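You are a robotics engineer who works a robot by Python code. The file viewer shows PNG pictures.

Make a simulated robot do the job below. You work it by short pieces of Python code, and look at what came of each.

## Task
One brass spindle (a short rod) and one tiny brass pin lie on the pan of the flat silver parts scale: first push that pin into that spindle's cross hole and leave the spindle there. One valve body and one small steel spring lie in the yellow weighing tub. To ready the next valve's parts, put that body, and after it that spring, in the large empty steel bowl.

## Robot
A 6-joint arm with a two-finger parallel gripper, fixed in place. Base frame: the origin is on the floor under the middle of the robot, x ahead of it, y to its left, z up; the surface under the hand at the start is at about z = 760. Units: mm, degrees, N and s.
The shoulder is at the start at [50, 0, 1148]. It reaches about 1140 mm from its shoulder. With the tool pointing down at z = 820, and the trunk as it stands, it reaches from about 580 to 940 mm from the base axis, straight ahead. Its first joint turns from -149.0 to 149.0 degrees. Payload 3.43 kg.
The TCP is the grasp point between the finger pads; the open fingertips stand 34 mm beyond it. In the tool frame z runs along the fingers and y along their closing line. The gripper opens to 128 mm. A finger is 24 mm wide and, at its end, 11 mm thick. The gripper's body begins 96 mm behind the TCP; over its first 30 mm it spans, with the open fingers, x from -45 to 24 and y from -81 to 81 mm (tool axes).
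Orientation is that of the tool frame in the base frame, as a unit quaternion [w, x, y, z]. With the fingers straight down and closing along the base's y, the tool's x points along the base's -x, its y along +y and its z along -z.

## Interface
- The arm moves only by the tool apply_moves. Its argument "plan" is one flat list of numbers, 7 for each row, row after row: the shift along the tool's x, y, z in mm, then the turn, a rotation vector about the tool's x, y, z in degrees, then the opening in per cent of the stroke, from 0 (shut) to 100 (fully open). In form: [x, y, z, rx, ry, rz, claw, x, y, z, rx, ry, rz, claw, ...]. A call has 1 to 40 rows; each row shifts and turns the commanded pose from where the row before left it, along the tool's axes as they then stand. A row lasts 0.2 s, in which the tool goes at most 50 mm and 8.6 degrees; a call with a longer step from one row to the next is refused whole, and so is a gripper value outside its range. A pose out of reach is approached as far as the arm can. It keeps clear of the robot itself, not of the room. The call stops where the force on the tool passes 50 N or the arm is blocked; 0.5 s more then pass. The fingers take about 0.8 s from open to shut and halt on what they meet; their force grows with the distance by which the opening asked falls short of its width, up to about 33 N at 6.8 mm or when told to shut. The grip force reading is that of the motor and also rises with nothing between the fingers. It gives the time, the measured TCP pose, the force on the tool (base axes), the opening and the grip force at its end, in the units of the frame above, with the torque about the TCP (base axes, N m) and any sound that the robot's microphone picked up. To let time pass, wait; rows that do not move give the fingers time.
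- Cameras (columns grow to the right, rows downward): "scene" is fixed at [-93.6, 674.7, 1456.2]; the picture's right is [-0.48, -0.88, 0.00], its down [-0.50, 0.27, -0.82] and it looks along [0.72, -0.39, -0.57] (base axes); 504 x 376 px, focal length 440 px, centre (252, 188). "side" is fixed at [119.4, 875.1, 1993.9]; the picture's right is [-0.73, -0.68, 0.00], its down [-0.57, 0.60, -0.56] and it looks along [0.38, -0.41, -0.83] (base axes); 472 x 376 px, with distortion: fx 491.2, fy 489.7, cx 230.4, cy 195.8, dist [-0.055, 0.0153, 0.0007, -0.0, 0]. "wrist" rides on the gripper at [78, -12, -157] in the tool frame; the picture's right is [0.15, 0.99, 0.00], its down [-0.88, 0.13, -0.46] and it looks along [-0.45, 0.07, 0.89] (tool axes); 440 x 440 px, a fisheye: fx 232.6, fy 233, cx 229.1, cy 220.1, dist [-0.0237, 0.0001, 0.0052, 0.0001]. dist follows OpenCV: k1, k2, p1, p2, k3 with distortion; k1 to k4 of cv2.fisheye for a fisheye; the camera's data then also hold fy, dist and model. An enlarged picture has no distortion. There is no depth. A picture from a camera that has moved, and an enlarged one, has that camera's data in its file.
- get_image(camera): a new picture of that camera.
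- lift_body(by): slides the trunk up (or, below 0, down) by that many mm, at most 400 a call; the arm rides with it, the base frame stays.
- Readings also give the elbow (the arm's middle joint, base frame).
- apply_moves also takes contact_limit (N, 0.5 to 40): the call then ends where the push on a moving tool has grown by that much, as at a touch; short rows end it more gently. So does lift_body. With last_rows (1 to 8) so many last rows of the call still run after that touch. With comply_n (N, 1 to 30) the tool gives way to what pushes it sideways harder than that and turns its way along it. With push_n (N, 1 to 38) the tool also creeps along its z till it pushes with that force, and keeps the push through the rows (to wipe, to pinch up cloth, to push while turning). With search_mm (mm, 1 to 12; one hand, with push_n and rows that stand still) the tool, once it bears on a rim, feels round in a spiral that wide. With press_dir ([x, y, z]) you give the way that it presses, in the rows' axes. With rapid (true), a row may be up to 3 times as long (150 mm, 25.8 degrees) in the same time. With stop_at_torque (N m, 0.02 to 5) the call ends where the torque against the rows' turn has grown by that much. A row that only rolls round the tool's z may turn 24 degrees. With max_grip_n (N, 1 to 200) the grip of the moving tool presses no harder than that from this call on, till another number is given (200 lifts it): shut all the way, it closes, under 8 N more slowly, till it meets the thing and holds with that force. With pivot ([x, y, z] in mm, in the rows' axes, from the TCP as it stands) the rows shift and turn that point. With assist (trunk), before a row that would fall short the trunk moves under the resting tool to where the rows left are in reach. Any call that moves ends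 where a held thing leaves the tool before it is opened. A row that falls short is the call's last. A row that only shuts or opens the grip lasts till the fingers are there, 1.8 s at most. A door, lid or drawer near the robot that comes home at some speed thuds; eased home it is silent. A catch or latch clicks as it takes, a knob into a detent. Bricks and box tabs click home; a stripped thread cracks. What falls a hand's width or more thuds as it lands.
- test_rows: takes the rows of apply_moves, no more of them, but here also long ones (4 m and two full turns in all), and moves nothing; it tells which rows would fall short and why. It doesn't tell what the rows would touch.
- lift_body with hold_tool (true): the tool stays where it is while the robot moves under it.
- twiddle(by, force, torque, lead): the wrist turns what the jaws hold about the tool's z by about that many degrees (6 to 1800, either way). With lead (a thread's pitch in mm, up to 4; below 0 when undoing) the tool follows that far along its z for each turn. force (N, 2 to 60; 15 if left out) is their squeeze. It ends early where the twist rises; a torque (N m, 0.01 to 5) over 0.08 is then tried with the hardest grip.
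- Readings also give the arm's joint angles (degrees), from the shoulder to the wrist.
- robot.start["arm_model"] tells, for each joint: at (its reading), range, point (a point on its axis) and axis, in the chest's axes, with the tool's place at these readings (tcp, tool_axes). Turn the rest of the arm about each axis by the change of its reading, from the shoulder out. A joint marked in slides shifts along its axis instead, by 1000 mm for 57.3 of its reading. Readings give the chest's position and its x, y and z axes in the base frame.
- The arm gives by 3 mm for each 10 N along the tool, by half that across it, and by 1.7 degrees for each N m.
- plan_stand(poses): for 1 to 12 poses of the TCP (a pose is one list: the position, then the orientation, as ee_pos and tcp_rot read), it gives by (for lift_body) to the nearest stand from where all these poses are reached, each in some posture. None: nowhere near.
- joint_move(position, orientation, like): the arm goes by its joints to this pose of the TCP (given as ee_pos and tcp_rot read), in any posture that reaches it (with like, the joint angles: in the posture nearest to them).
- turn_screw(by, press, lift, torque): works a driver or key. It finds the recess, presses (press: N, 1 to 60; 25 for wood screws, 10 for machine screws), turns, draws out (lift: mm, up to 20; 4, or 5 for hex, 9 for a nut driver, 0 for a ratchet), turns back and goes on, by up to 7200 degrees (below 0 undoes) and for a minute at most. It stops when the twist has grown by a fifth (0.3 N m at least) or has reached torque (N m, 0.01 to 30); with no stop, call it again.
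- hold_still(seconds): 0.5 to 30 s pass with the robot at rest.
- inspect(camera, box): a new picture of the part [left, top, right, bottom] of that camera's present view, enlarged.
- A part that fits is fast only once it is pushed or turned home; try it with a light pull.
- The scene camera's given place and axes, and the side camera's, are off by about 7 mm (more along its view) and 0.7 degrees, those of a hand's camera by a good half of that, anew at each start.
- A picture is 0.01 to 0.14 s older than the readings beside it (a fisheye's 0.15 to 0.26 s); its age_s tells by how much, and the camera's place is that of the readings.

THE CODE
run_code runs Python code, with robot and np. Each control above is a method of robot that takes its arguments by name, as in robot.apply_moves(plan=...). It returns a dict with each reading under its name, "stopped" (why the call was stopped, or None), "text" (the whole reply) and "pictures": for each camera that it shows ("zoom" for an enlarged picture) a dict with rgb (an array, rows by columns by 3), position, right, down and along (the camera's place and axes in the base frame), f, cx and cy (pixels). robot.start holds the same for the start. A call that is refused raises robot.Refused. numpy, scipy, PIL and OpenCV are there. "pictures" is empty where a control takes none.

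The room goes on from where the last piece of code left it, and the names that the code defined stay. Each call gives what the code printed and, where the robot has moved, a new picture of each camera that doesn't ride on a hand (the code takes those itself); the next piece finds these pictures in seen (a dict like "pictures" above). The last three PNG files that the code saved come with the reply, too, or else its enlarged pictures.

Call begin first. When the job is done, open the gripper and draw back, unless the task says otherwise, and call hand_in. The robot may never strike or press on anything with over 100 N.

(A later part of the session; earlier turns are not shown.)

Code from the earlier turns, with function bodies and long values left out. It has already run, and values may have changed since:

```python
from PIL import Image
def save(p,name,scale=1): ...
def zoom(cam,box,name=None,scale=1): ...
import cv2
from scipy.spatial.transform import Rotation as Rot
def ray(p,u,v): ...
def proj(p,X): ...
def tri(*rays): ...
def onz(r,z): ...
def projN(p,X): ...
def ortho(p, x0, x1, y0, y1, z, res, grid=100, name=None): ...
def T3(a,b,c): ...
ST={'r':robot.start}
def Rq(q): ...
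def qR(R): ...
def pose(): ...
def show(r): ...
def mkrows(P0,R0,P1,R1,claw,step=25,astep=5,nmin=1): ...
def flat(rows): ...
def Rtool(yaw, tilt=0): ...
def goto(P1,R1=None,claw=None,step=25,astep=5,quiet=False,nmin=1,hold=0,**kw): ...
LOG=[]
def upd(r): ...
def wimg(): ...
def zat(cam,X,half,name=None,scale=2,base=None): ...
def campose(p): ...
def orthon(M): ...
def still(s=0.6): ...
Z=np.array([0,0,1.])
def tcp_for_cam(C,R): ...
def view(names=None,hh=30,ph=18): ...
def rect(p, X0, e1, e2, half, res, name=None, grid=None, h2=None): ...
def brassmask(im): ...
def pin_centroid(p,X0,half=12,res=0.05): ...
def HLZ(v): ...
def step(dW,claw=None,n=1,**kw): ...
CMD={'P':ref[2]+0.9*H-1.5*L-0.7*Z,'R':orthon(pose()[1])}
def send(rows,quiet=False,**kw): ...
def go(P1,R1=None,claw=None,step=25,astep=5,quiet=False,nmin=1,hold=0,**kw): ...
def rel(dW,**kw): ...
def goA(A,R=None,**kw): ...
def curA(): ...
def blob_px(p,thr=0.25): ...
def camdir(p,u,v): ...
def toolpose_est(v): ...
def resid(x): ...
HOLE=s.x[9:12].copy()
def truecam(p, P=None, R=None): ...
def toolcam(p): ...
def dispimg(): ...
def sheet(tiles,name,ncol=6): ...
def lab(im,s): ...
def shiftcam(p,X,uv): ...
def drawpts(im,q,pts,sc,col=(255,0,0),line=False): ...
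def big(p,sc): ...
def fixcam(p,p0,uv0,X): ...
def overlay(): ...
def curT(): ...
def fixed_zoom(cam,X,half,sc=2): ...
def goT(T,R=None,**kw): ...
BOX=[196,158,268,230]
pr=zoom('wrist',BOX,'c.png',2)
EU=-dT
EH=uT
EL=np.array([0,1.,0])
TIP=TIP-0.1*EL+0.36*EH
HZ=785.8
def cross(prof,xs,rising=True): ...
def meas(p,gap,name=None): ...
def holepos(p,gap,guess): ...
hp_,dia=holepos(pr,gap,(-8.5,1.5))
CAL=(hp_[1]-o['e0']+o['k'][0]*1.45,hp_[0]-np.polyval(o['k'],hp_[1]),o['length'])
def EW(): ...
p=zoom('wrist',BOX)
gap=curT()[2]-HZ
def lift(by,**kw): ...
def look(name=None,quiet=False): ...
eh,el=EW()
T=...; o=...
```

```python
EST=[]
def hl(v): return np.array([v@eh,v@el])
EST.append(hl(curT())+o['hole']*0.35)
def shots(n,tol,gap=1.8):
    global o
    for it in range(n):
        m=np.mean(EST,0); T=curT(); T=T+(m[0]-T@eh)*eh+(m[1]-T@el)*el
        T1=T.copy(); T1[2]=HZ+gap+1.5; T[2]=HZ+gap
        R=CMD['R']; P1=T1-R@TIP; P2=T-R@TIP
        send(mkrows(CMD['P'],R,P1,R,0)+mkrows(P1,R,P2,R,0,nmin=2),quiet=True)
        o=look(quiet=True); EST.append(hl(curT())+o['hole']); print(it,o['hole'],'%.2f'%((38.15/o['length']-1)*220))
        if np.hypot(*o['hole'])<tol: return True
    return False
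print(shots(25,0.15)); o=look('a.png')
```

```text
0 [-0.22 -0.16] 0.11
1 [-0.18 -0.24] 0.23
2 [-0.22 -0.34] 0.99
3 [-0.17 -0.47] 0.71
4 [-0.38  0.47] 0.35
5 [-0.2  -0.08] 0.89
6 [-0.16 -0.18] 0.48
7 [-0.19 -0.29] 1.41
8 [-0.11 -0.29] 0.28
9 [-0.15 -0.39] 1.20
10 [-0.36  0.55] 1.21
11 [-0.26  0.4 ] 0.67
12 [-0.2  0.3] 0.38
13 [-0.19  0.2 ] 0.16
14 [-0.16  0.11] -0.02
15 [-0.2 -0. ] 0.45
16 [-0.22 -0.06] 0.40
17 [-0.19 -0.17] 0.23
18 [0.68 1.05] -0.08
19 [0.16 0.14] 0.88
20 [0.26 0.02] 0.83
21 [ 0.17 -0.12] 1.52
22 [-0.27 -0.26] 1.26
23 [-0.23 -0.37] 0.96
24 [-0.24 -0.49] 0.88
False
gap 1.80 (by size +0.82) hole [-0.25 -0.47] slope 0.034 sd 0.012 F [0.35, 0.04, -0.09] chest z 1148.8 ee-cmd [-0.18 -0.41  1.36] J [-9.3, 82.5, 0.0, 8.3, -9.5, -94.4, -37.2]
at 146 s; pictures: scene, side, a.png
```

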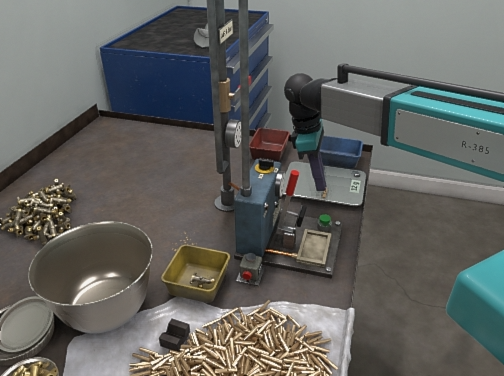

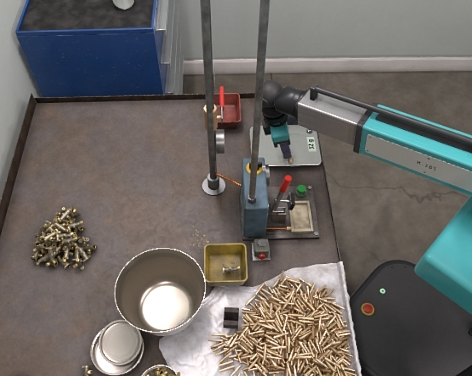

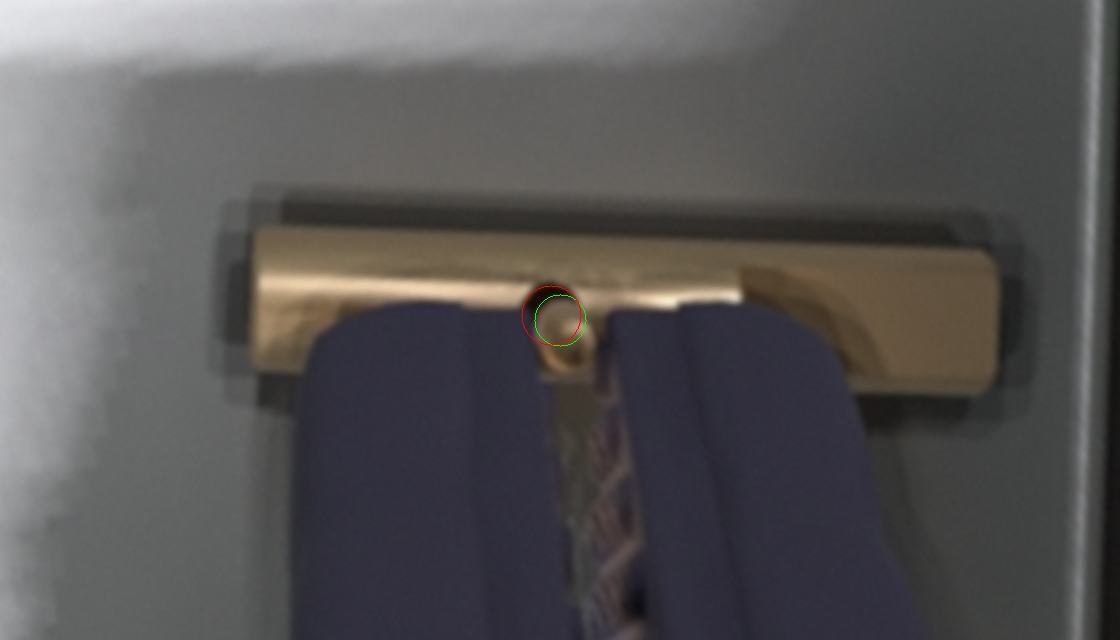

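```python
aim=hl(curT())+np.array([-0.15,0.0])
def shot(aim,gap,up=1.5):
    T=curT(); T=T+(aim[0]-T@eh)*eh+(aim[1]-T@el)*el
    T1=T.copy(); T1[2]=HZ+gap+up; T[2]=HZ+gap
    R=CMD['R']; P1=T1-R@TIP; P2=T-R@TIP
    send(mkrows(CMD['P'],R,P1,R,0)+mkrows(P1,R,P2,R,0,nmin=2),quiet=True)
    o=look(quiet=True); dz=(38.15/o['length']-1)*220
    o2=meas(o['p'],gap+np.clip(0.7*dz,-.5,1)); o['h2']=o2['hole']; o['dz']=dz
    print('aim',aim,'hole',o['hole'],'corr',o2['hole'],'dz %.2f'%dz); return o
for it in range(16):
    o=shot(aim,1.2)
    if abs(o['h2'][0])<0.12 and -0.05<o['h2'][1]<0.2: break
    aim=aim+np.array([0.3,0.1])*o['h2']
o=look('a.png'); Image.fromarray(dispimg()).save('b.png')
```

```text
aim [ 473.62 -440.42] hole [-0.25 -0.62] corr [-0.18 -0.58] dz 1.44
aim [ 473.57 -440.48] hole [0.05 0.15] corr [0.11 0.19] dz 0.99
gap 1.20 (by size +1.00) hole [0.05 0.17] slope 0.033 sd 0.018 F [0.03, -0.06, -0.16] chest z 1148.8 ee-cmd [-1.18 -0.72  2.56] J [-9.3, 82.5, 0.0, 8.3, -9.5, -94.3, -37.3]
at 149 s; pictures: scene, side, a.png, b.png
```

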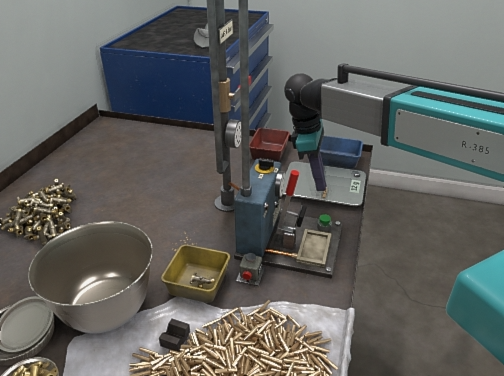

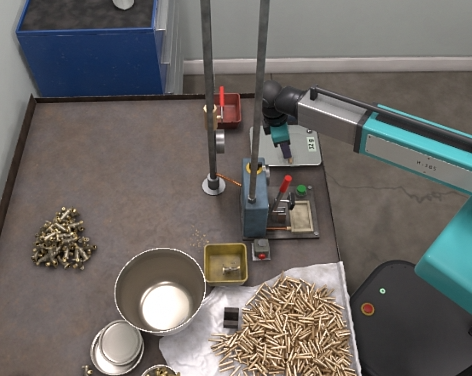

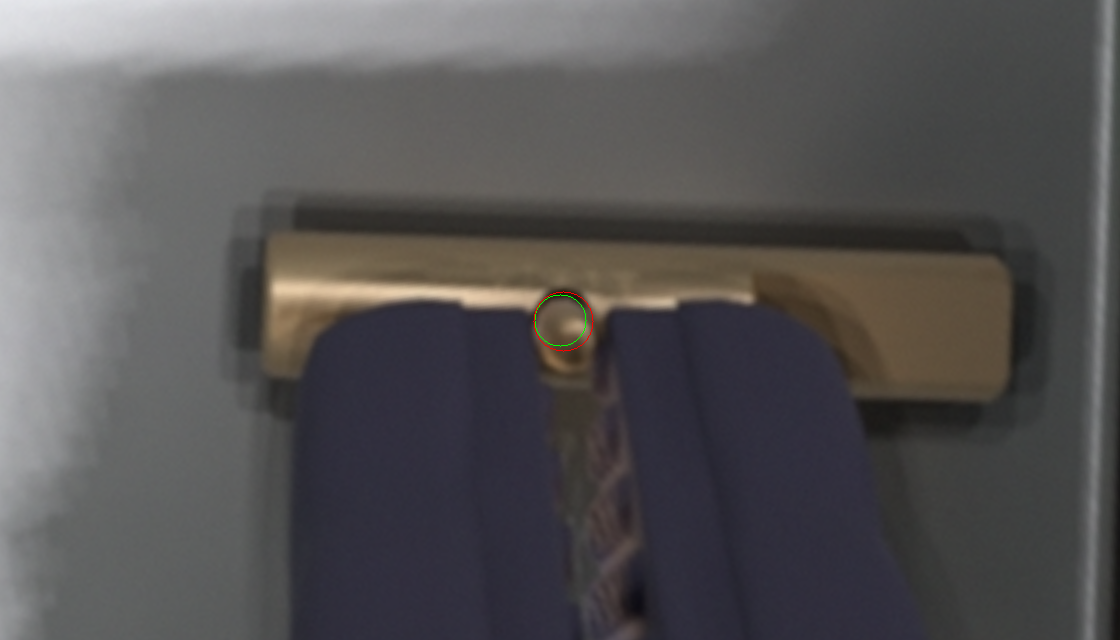

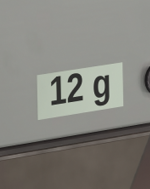

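```python
def crop(o):
    gap=o['gap']; im=rect(toolcam(o['p']),TIP-EU*gap,EL,EH,6,0.06); return im
tiles=[]
for k in range(3):
    rel(-0.9*Z,quiet=True,nmin=2); o=look()
    tiles.append(np.vstack([lab(crop(o),'%.1f'%o['gap']),cv2.resize(dispimg(),(200,200))]))
    if ST['r']['mean force'][2]>1.0 or np.hypot(*o['hole'])>0.4: break
sheet(tiles,'a.png')
```

```text
gap 0.30 (by size +1.79) hole [-0.02  0.11] slope 0.034 sd 0.016 F [-0.04, -0.3, -0.22] chest z 1148.8 ee-cmd [-1.18 -0.72  3.46] J [-9.3, 82.5, 0.0, 8.3, -9.5, -94.3, -37.3]
gap -0.60 (by size +1.68) hole [-0.01  0.04] slope 0.034 sd 0.018 F [0.17, 0.09, -0.04] chest z 1148.8 ee-cmd [-0.83 -0.5   2.76] J [-9.3, 82.4, 0.0, 8.3, -9.5, -94.2, -37.2]
gap -1.50 (by size +1.44) hole [ 0.04 -0.02] slope 0.034 sd 0.013 F [-0.04, 0.08, 0.07] chest z 1148.8 ee-cmd [ 0.04 -1.76  1.06] J [-9.3, 82.3, 0.0, 8.4, -9.5, -94.1, -37.2]
at 153 s; pictures: scene, side, a.png
```

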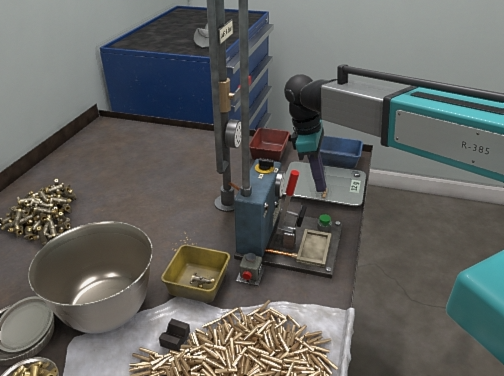

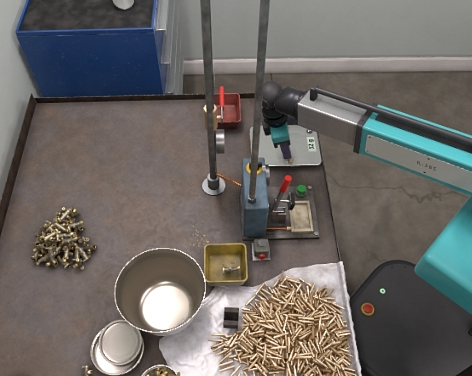

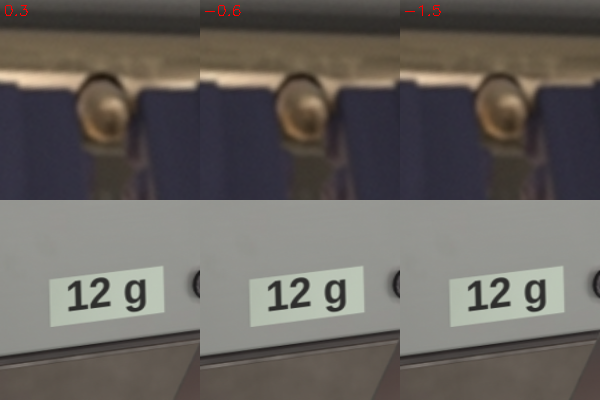

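```python
tiles=[]
for k in range(5):
    rel(-0.9*Z,quiet=True,nmin=2); o=look()
    tiles.append(np.vstack([lab(crop(o),'%.1f'%o['gap']),cv2.resize(dispimg(),(200,200))]))
    if ST['r']['mean force'][2]>1.0 or np.hypot(*o['hole'])>0.5: break
sheet(tiles,'a.png'); meas(o['p'],o['gap'],'b.png')
save(fixed_zoom('scene',HOLE,12),'c.png',2)
```

```text
gap -2.40 (by size +1.16) hole [ 0.06 -0.07] slope 0.034 sd 0.015 F [-0.26, 0.14, 0.15] chest z 1148.8 ee-cmd [ 0.16 -0.62  1.76] J [-9.3, 82.2, 0.0, 8.4, -9.5, -94.0, -37.2]
gap -3.30 (by size +1.15) hole [ 0.09 -0.13] slope 0.034 sd 0.012 F [0.16, -0.04, 0.06] chest z 1148.8 ee-cmd [-0.41 -0.35  1.86] J [-9.3, 82.1, 0.0, 8.4, -9.5, -94.0, -37.2]
gap -4.20 (by size +2.10) hole [ 0.04 -0.18] slope 0.034 sd 0.017 F [0.17, -0.01, 0.16] chest z 1148.8 ee-cmd [-0.41 -0.35  2.76] J [-9.3, 82.1, 0.0, 8.4, -9.5, -94.0, -37.2]
  !! resync; stopped= None err [ 0.35 -2.03  3.56] [-0.44 -0.17 -0.12]
gap -1.47 (by size -2.06) hole [ 0.36 -0.06] slope 0.034 sd 0.014 F [0.1, -0.06, 0.06] chest z 1148.8 ee-cmd [0.  0.  0.1] J [-9.3, 82.0, 0.0, 8.4, -9.5, -93.9, -37.2]
gap -2.37 (by size -1.41) hole [ 0.28 -0.02] slope 0.034 sd 0.016 F [0.62, -0.02, 2.37] chest z 1148.8 ee-cmd [0.  0.  0.7] J [-9.3, 81.9, 0.0, 8.4, -9.5, -93.9, -37.1]
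at 158 s; pictures: scene, side, a.png, b.png, c.png
```

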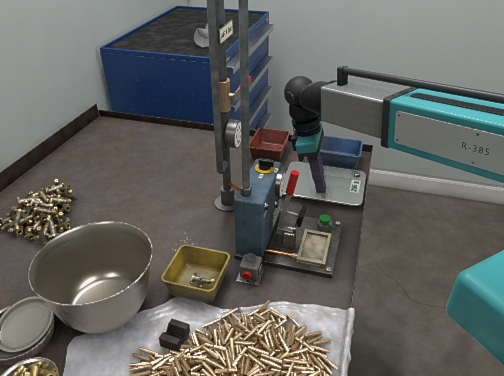

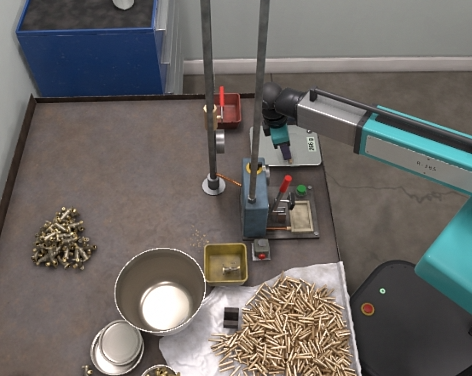

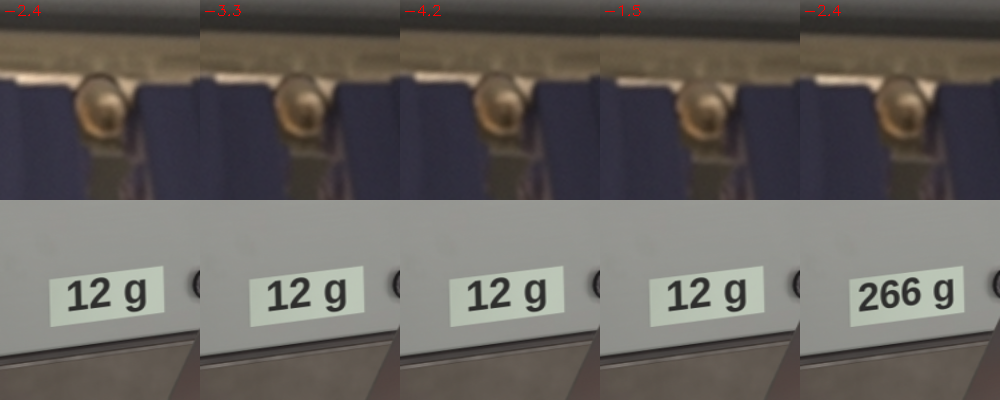

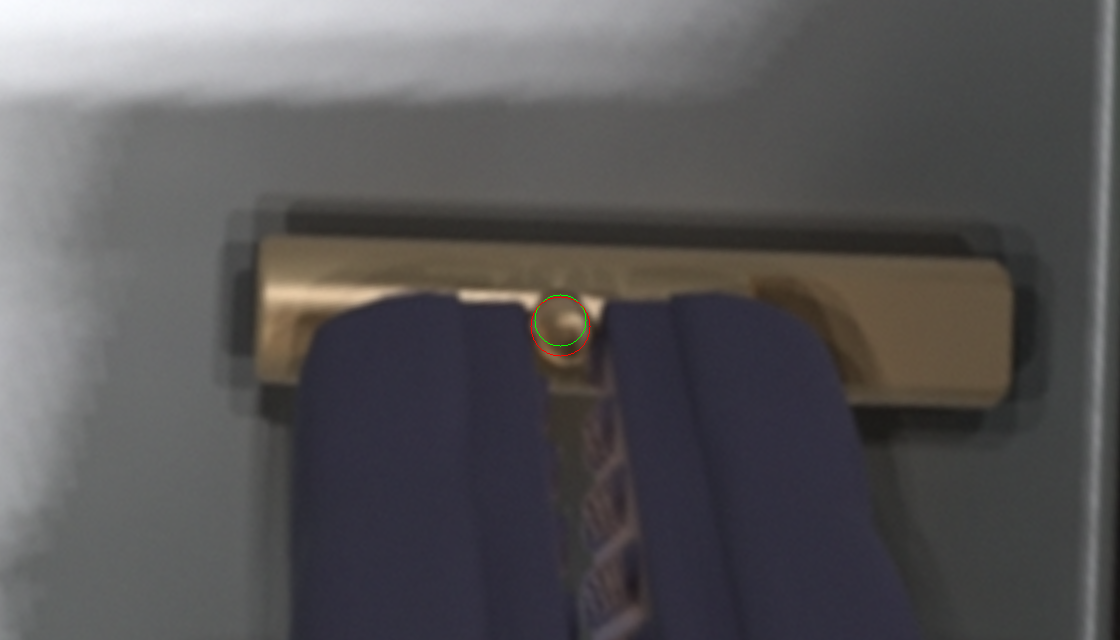

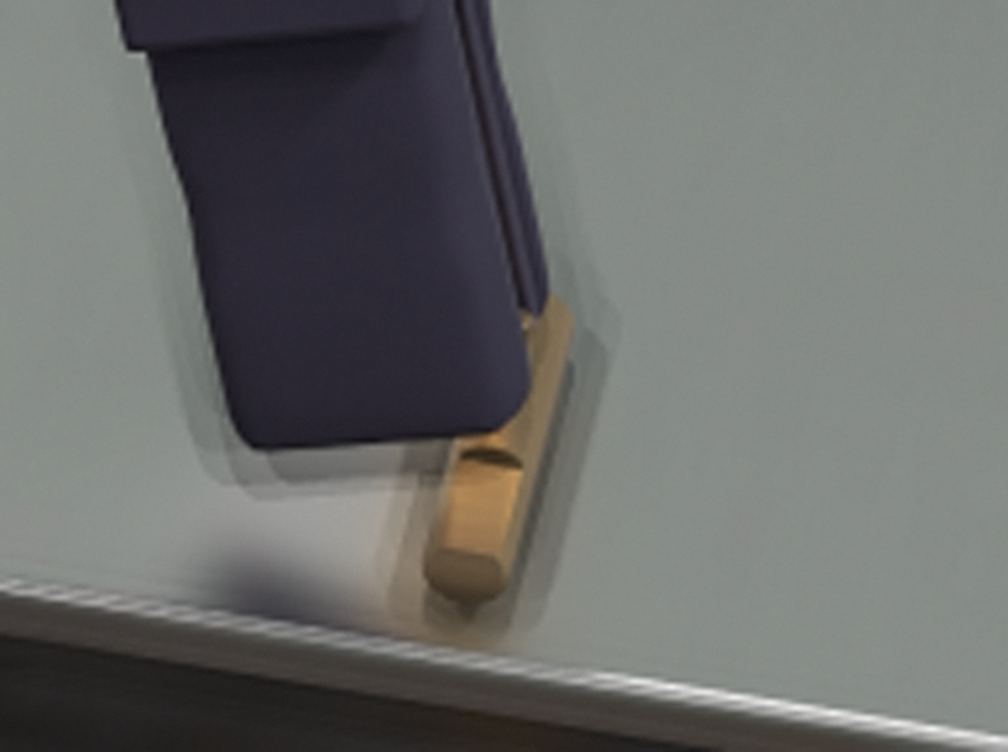

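```python
tiles=[]
for k in range(3):
    rel(-0.8*Z,quiet=True,nmin=2); o=look(); dz=(38.15/o['length']-1)*(218.5+o['gap']); print('   depth by size %.2f'%(o['gap']+dz),'w',ST['r']['width'])
    tiles.append(np.vstack([lab(crop(dict(o,gap=-4)),'%.1f'%o['gap']),cv2.resize(dispimg(),(200,200))]))
    if ST['r']['mean force'][2]>7: break
sheet(tiles,'a.png'); meas(o['p'],-4,'b.png')
save(fixed_zoom('scene',HOLE,12),'c.png',2)
```

```text
gap -3.17 (by size -0.75) hole [ 0.2  -0.06] slope 0.034 sd 0.018 F [0.61, -0.14, 4.84] chest z 1148.8 ee-cmd [0.07 0.07 1.2 ] J [-9.3, 81.9, 0.0, 8.4, -9.6, -93.9, -37.1]
   depth by size -3.91 w 2.2
gap -3.97 (by size +0.18) hole [ 0.28 -0.1 ] slope 0.034 sd 0.013 F [0.08, -0.54, 4.89] chest z 1148.8 ee-cmd [-0.21  0.07  2.1 ] J [-9.3, 81.9, 0.0, 8.4, -9.6, -93.9, -37.1]
   depth by size -3.78 w 2.2
gap -4.77 (by size +0.87) hole [ 0.2  -0.07] slope 0.033 sd 0.016 F [-0.83, 0.75, 7.0] chest z 1148.6 ee-cmd [-0.07 -0.07  2.8 ] J [-9.3, 81.9, 0.0, 8.5, -9.5, -94.0, -37.1]
   depth by size -3.89 w 2.2
at 162 s; pictures: scene, side, a.png, b.png, c.png
```

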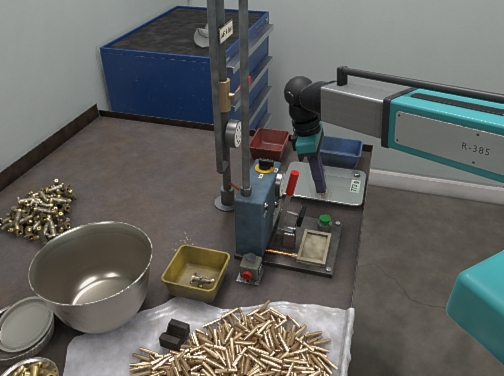

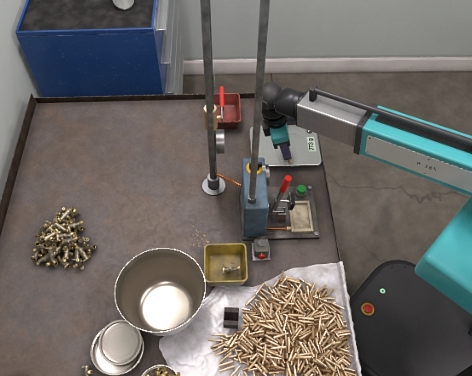

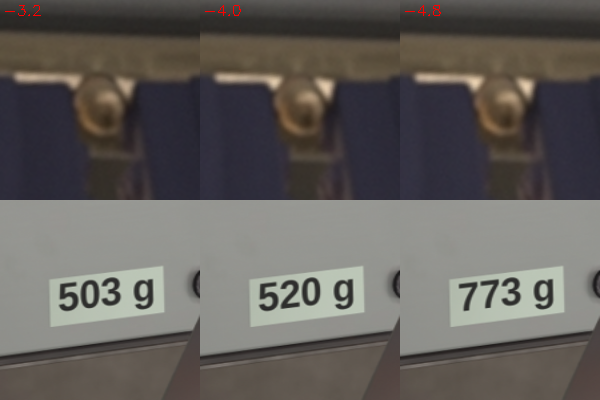

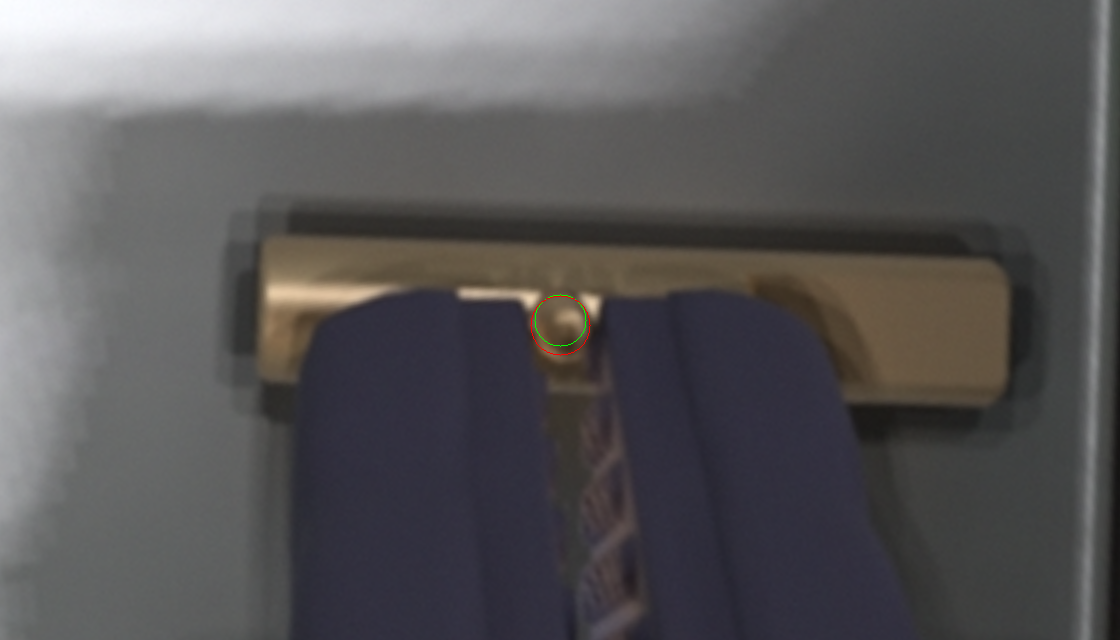

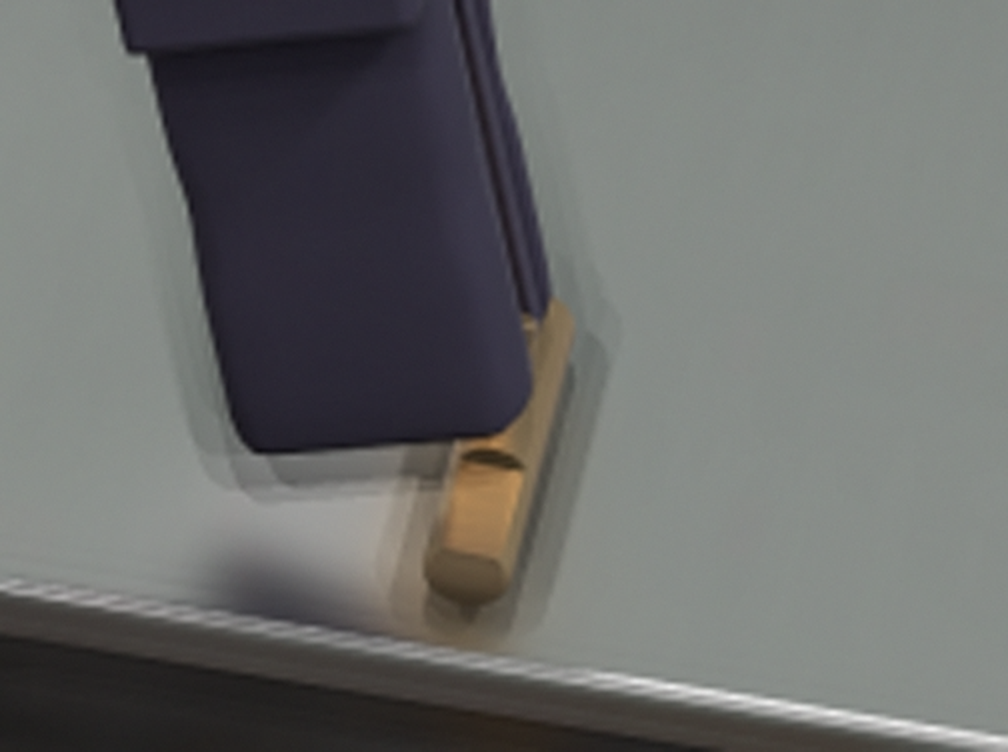

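```python
SB=None
def fingerz():
    q=fixed_zoom('scene',HOLE,12); g=q['rgb'].astype(float).mean(-1)
    col=g[205:240,145:190].mean(1); return cross(col,np.arange(205,240)+.5),q
print(fingerz()[0])
tiles=[]
for k in range(5):
    rel(-0.9*Z,quiet=True,nmin=2); o=look(); dz=(38.15/o['length']-1)*(218.5+o['gap']); fz,q=fingerz(); print('   depth by size %.2f'%(o['gap']+dz),'w',ST['r']['width'],'finger row %.2f'%fz)
    tiles.append(np.vstack([lab(crop(dict(o,gap=-4)),'%.1f'%o['gap']),cv2.resize(dispimg(),(200,200))]))
    if ST['r']['mean force'][2]>16 or np.hypot(*o['hole'])>0.7: break
sheet(tiles,'a.png'); meas(o['p'],-4,'b.png')
save(q,'c.png',2)
```

```text
225.62287352071007
gap -5.67 (by size +1.66) hole [ 0.04 -0.18] slope 0.035 sd 0.017 F [0.42, -0.16, 7.42] chest z 1148.6 ee-cmd [1.13 0.3  2.9 ] J [-9.4, 81.9, 0.0, 8.4, -9.6, -93.9, -37.1]
   depth by size -4.00 w 2.2 finger row 226.47
gap -6.57 (by size +2.15) hole [ 0.11 -0.22] slope 0.035 sd 0.017 F [0.34, -0.34, 9.44] chest z 1148.6 ee-cmd [0.98 0.3  3.4 ] J [-9.4, 81.8, 0.0, 8.4, -9.7, -93.9, -37.1]
   depth by size -4.42 w 2.2 finger row 228.80
gap -7.47 (by size +2.45) hole [-0.   -0.23] slope 0.035 sd 0.016 F [0.93, -0.06, 9.01] chest z 1148.6 ee-cmd [-0.8   1.33  2.8 ] J [-9.4, 81.8, 0.0, 8.4, -9.7, -93.8, -37.1]
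   depth by size -5.02 w 2.2 finger row 231.97
gap -8.37 (by size +2.49) hole [-0.06 -0.26] slope 0.035 sd 0.015 F [0.56, 0.78, 9.09] chest z 1148.6 ee-cmd [1.11 1.01 2.9 ] J [-9.2, 81.7, 0.0, 8.5, -9.2, -94.0, -37.4]
   depth by size -5.88 w 2.2 finger row 235.63
  !! resync; stopped= None err [0.1 1.5 3.8] [0.29 0.51 0.08]
gap -5.42 (by size -0.49) hole [ 0.19 -0.09] slope 0.035 sd 0.018 F [1.06, 0.31, 11.92] chest z 1148.6 ee-cmd [ 0.07 -0.07  0.  ] J [-9.2, 81.7, 0.0, 8.6, -9.3, -94.0, -37.3]
   depth by size -5.92 w 2.2 finger row 235.78
at 169 s; pictures: scene, side, a.png, b.png, c.png
```

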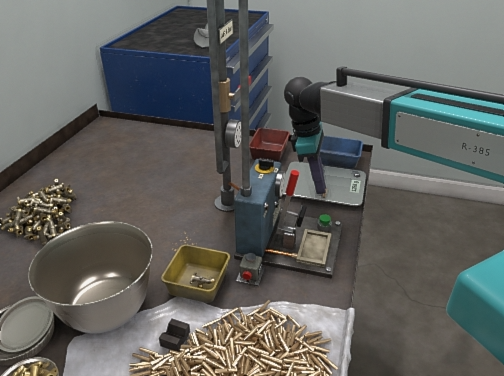

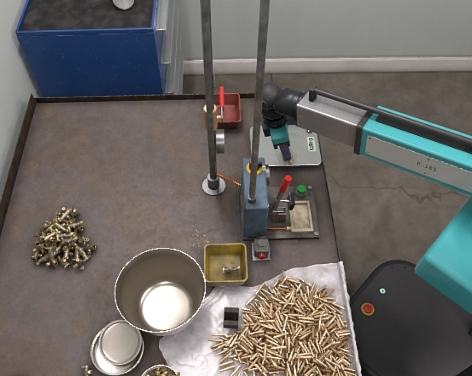

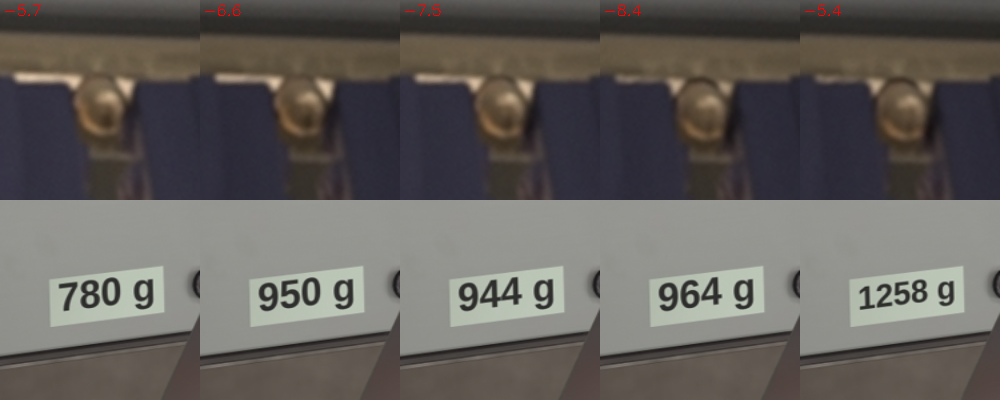

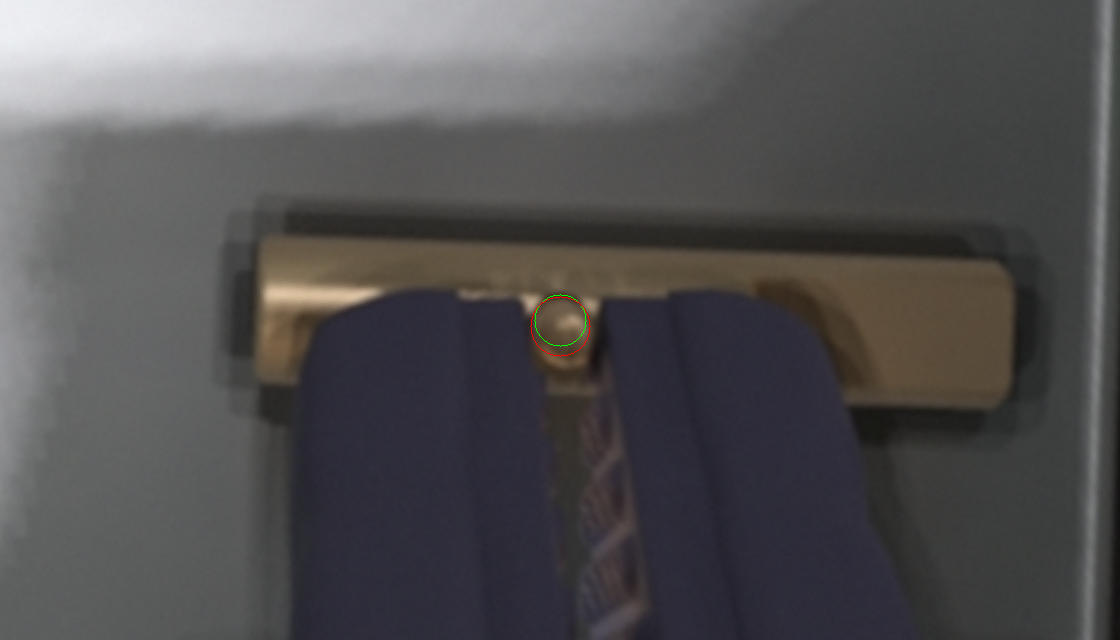

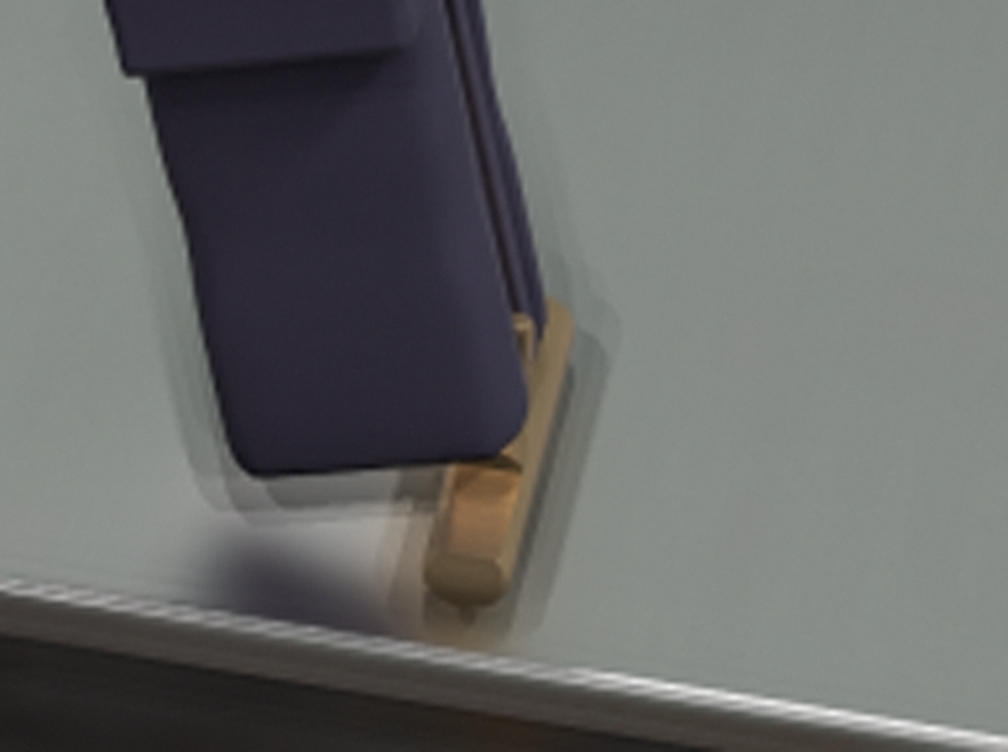

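```python
def send(rows,quiet=False,sync=True,**kw):
    rows=[list(x) for x in rows]
    while rows:
        part=rows[:40]; rows=rows[40:]
        r=upd(robot.apply_moves(plan=flat(part),**kw))
        for x in part:
            CMD['P']=CMD['P']+CMD['R']@np.array(x[:3]); CMD['R']=CMD['R']@Rot.from_rotvec(np.radians(x[3:6])).as_matrix()
        ST['claw']=part[-1][6]
        P,R=pose(); e=P-CMD['P']; ea=np.degrees(Rot.from_matrix(R@CMD['R'].T).as_rotvec())
        if r['stopped'] or (sync and (np.linalg.norm(e)>6 or np.linalg.norm(ea)>1.5)):
            print('  !! resync; stopped=',r['stopped'],'err',e,ea); CMD['P']=P; CMD['R']=R; break
    if not quiet: print('t',r['time'],'ee',r['ee_pos'],'ee-cmd HLZ',HLZ(e),'ang',ea,'F',r['wrist_force'],r.get('mean force',''),'w',r['width'],'g',r['grasp_force'],'J',r['joint angles'])
    return r
tiles=[]
def scn(half=7):
    return big(fixed_zoom('scene',HOLE,half),0.6)
for k,dz in enumerate([1.5,1.5,1,1,0.9]):
    rel(dz*Z,quiet=True,nmin=2,sync=False); o=look(); dd=(38.15/o['length']-1)*(218.5+o['gap']); print('   depth by size %.2f'%(o['gap']+dd))
    s_=scn(); tiles.append(np.vstack([lab(s_,'%.1f'%o['gap']),cv2.resize(dispimg(),(s_.shape[1],200))]))
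    if o['gap']+dd>-4.4: break
sheet(tiles,'a.png',ncol=3)
```

```text
gap -3.92 (by size -1.92) hole [ 0.28 -0.  ] slope 0.035 sd 0.014 F [0.04, 0.51, 7.54] chest z 1148.6 ee-cmd [-0.07 -0.07 -1.5 ] J [-9.2, 81.7, 0.0, 8.5, -9.2, -93.9, -37.4]
   depth by size -5.84
gap -2.42 (by size -3.45) hole [0.4  0.08] slope 0.035 sd 0.011 F [0.85, 0.53, 5.14] chest z 1148.6 ee-cmd [-0.07 -0.07 -2.9 ] J [-9.2, 81.7, 0.0, 8.5, -9.2, -93.9, -37.4]
   depth by size -5.88
gap -1.42 (by size -4.48) hole [0.49 0.12] slope 0.035 sd 0.015 F [0.18, 0.09, 2.83] chest z 1148.6 ee-cmd [-0.07 -0.07 -3.9 ] J [-9.1, 81.8, 0.0, 8.5, -9.1, -93.9, -37.4]
   depth by size -5.90
gap -0.42 (by size -5.48) hole [0.52 0.17] slope 0.036 sd 0.015 F [0.17, 0.14, 0.44] chest z 1149.0 ee-cmd [ 0.23 -1.06 -3.3 ] J [-9.1, 81.8, 0.0, 8.5, -9.1, -93.8, -37.5]
   depth by size -5.90
gap 0.48 (by size -6.37) hole [0.59 0.23] slope 0.035 sd 0.015 F [0.0, -0.18, 0.48] chest z 1149.0 ee-cmd [ 0.23 -1.06 -4.2 ] J [-9.1, 81.8, 0.0, 8.5, -9.1, -93.8, -37.5]
   depth by size -5.89
at 175 s; pictures: scene, side, a.png
```

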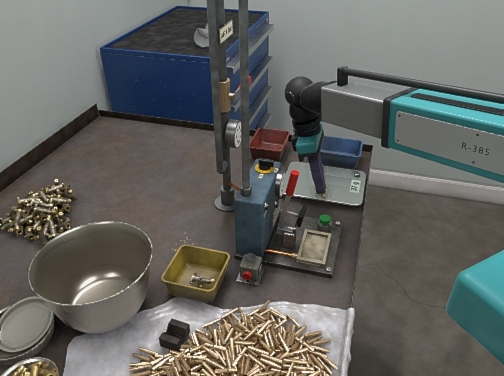

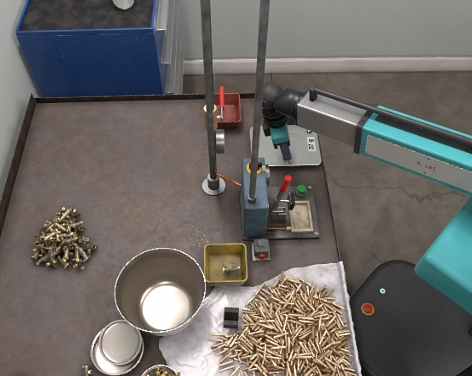

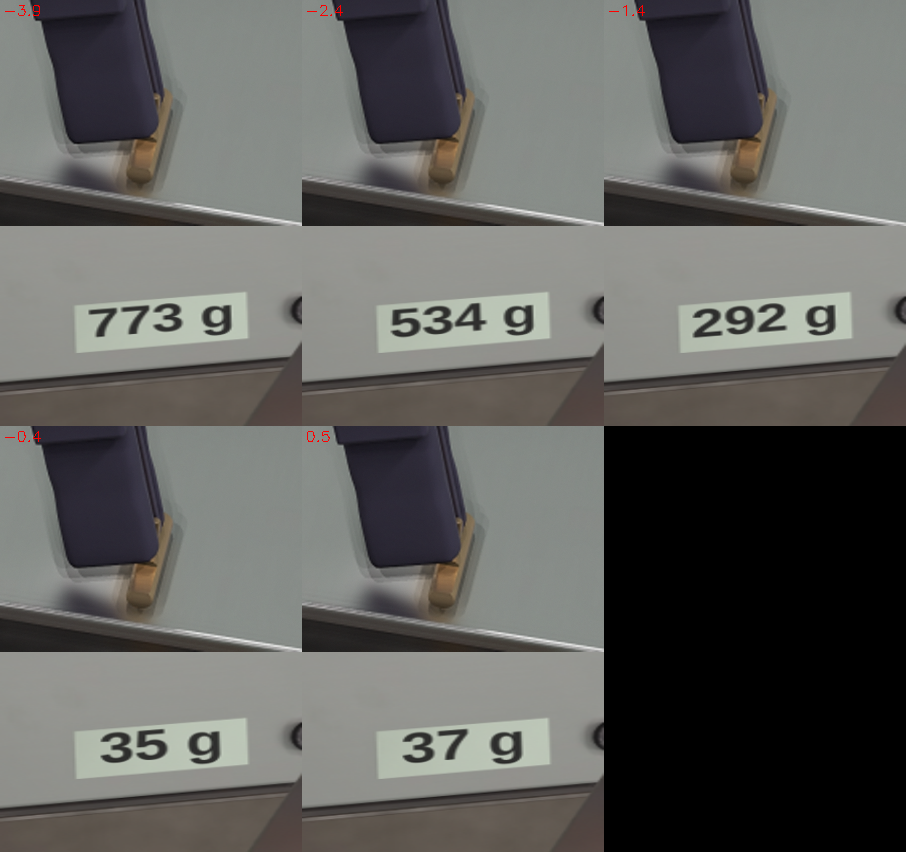

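```python
tiles=[]
for k,dz in enumerate([0.9,0.9]):
    rel(dz*Z,quiet=True,nmin=2,sync=False); o=look(); dd=(38.15/o['length']-1)*(218.5+o['gap']); print('   depth by size %.2f'%(o['gap']+dd))
    s_=scn(); tiles.append(np.vstack([lab(s_,'%.1f'%o['gap']),cv2.resize(dispimg(),(s_.shape[1],200))]))
sheet(tiles,'a.png',ncol=3); meas(o['p'],-5,'b.png')
```

```text
gap 1.38 (by size -7.15) hole [0.31 0.12] slope 0.026 sd 0.016 F [0.17, 0.47, -0.1] chest z 1149.0 ee-cmd [-0.97 -1.15 -6.3 ] J [-9.1, 81.9, 0.0, 8.5, -9.1, -93.9, -37.5]
   depth by size -5.77
gap 2.28 (by size -8.03) hole [0.39 0.19] slope 0.027 sd 0.017 F [0.21, -0.12, 0.0] chest z 1149.0 ee-cmd [-0.63 -0.65 -4.4 ] J [-9.1, 82.0, 0.0, 8.4, -9.1, -94.1, -37.5]
   depth by size -5.75
at 177 s; pictures: scene, side, a.png, b.png
```

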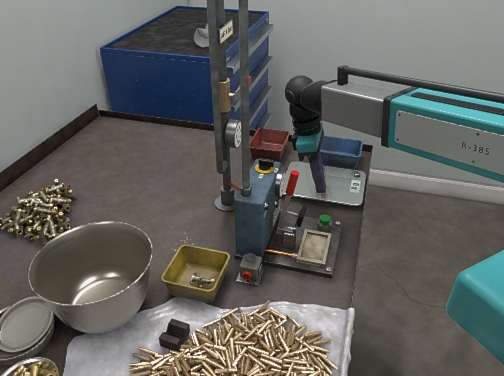

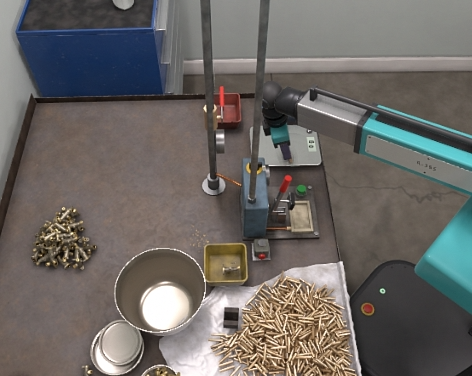

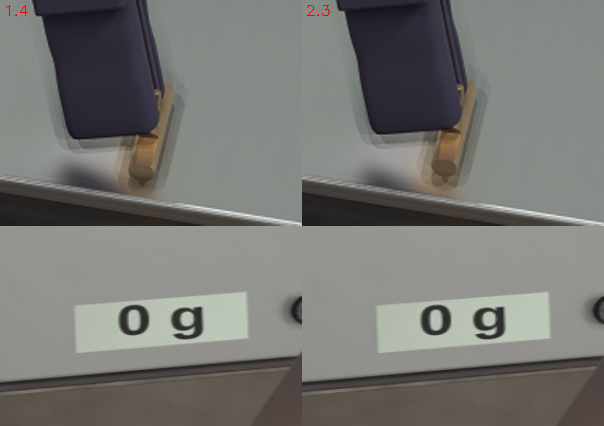

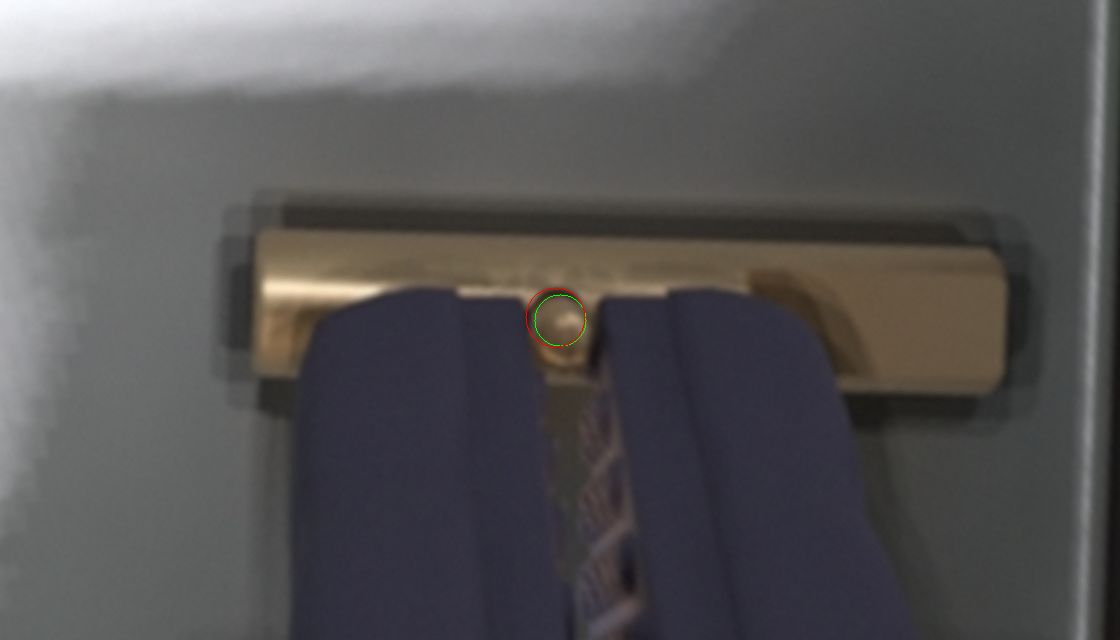

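```python
tiles=[]
for k in range(5):
    rel(-0.8*Z,quiet=True,nmin=2,sync=False); r=still(1.0); print(r['mean force'],r['ee_pos'])
    tiles.append(dispimg())
    if r['mean force'][2]>0.6 or k==3: break
sheet(tiles,'a.png')
```

```text
[0.2, -0.32, 0.11] [658.6, 58.5, 817.8]
[0.13, 0.41, 0.06] [658.0, 58.2, 817.4]
[0.18, 0.04, -0.24] [658.0, 58.2, 817.4]
[0.03, -0.26, 2.12] [658.0, 58.2, 817.0]
at 183 s; pictures: scene, side, a.png
```

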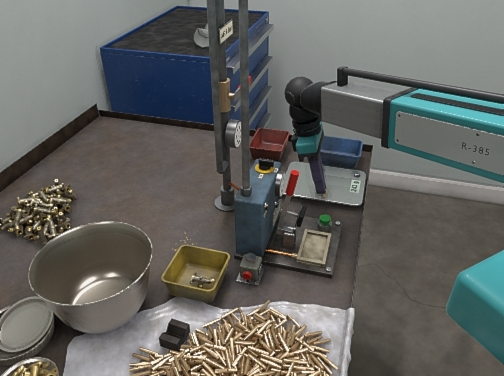

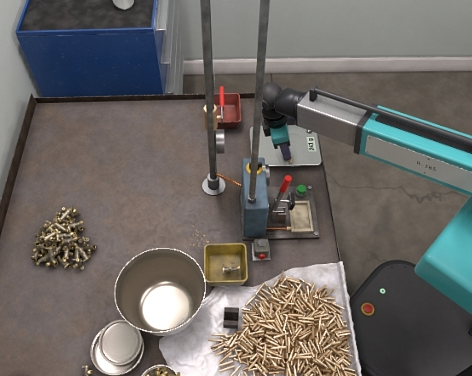

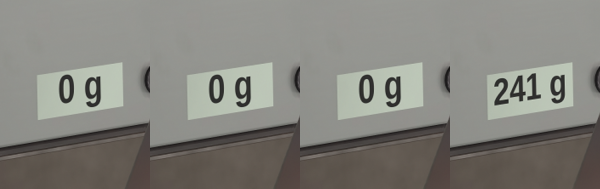

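```python
rel(0.8*Z,quiet=True,nmin=2,sync=False); still(); t0=dispimg()
send([[0,0,0,0,0,0,6]]*3,sync=False); still(); t1=dispimg(); s1=scn()
rel(14*Z,step=3,sync=False); still(); t2=dispimg(); s2=scn()
rel(14*eh+5*Z,step=5,sync=False); still()
sheet([t0,t1,t2,s1,s2],'a.png',ncol=3)
p=zoom('wrist',BOX,'b.png',2)
save(fixed_zoom('scene',HOLE,9),'c.png',2)
```

```text
t 185.5 ee [657.8, 58.2, 816.9] ee-cmd HLZ [-0.91 -0.37 -4.  ] ang [ 0.14 -0.08 -0.16] F [1.0, 0.9, 0.4] [0.09, -0.24, -0.01] w 7.9 g 0.1 J [-9.1, 81.8, 0.0, 8.4, -9.1, -93.8, -37.5]
t 187.4 ee [658.5, 58.2, 829.8] ee-cmd HLZ [-0.41 -0.86 -5.1 ] ang [ 0.08 -0.23 -0.14] F [0.7, 0.6, 0.0]  w 7.9 g 0.2 J [-9.1, 83.0, 0.0, 8.3, -9.1, -95.0, -37.6]
t 188.9 ee [668.0, 68.2, 835.2] ee-cmd HLZ [-0.61 -0.99 -4.7 ] ang [ 0.16 -0.05  0.1 ] F [0.4, 0.2, -0.6]  w 7.9 g 0.0 J [-9.8, 83.5, 0.0, 8.9, -9.0, -95.7, -37.0]
at 190 s; pictures: scene, side, a.png, b.png, c.png
```

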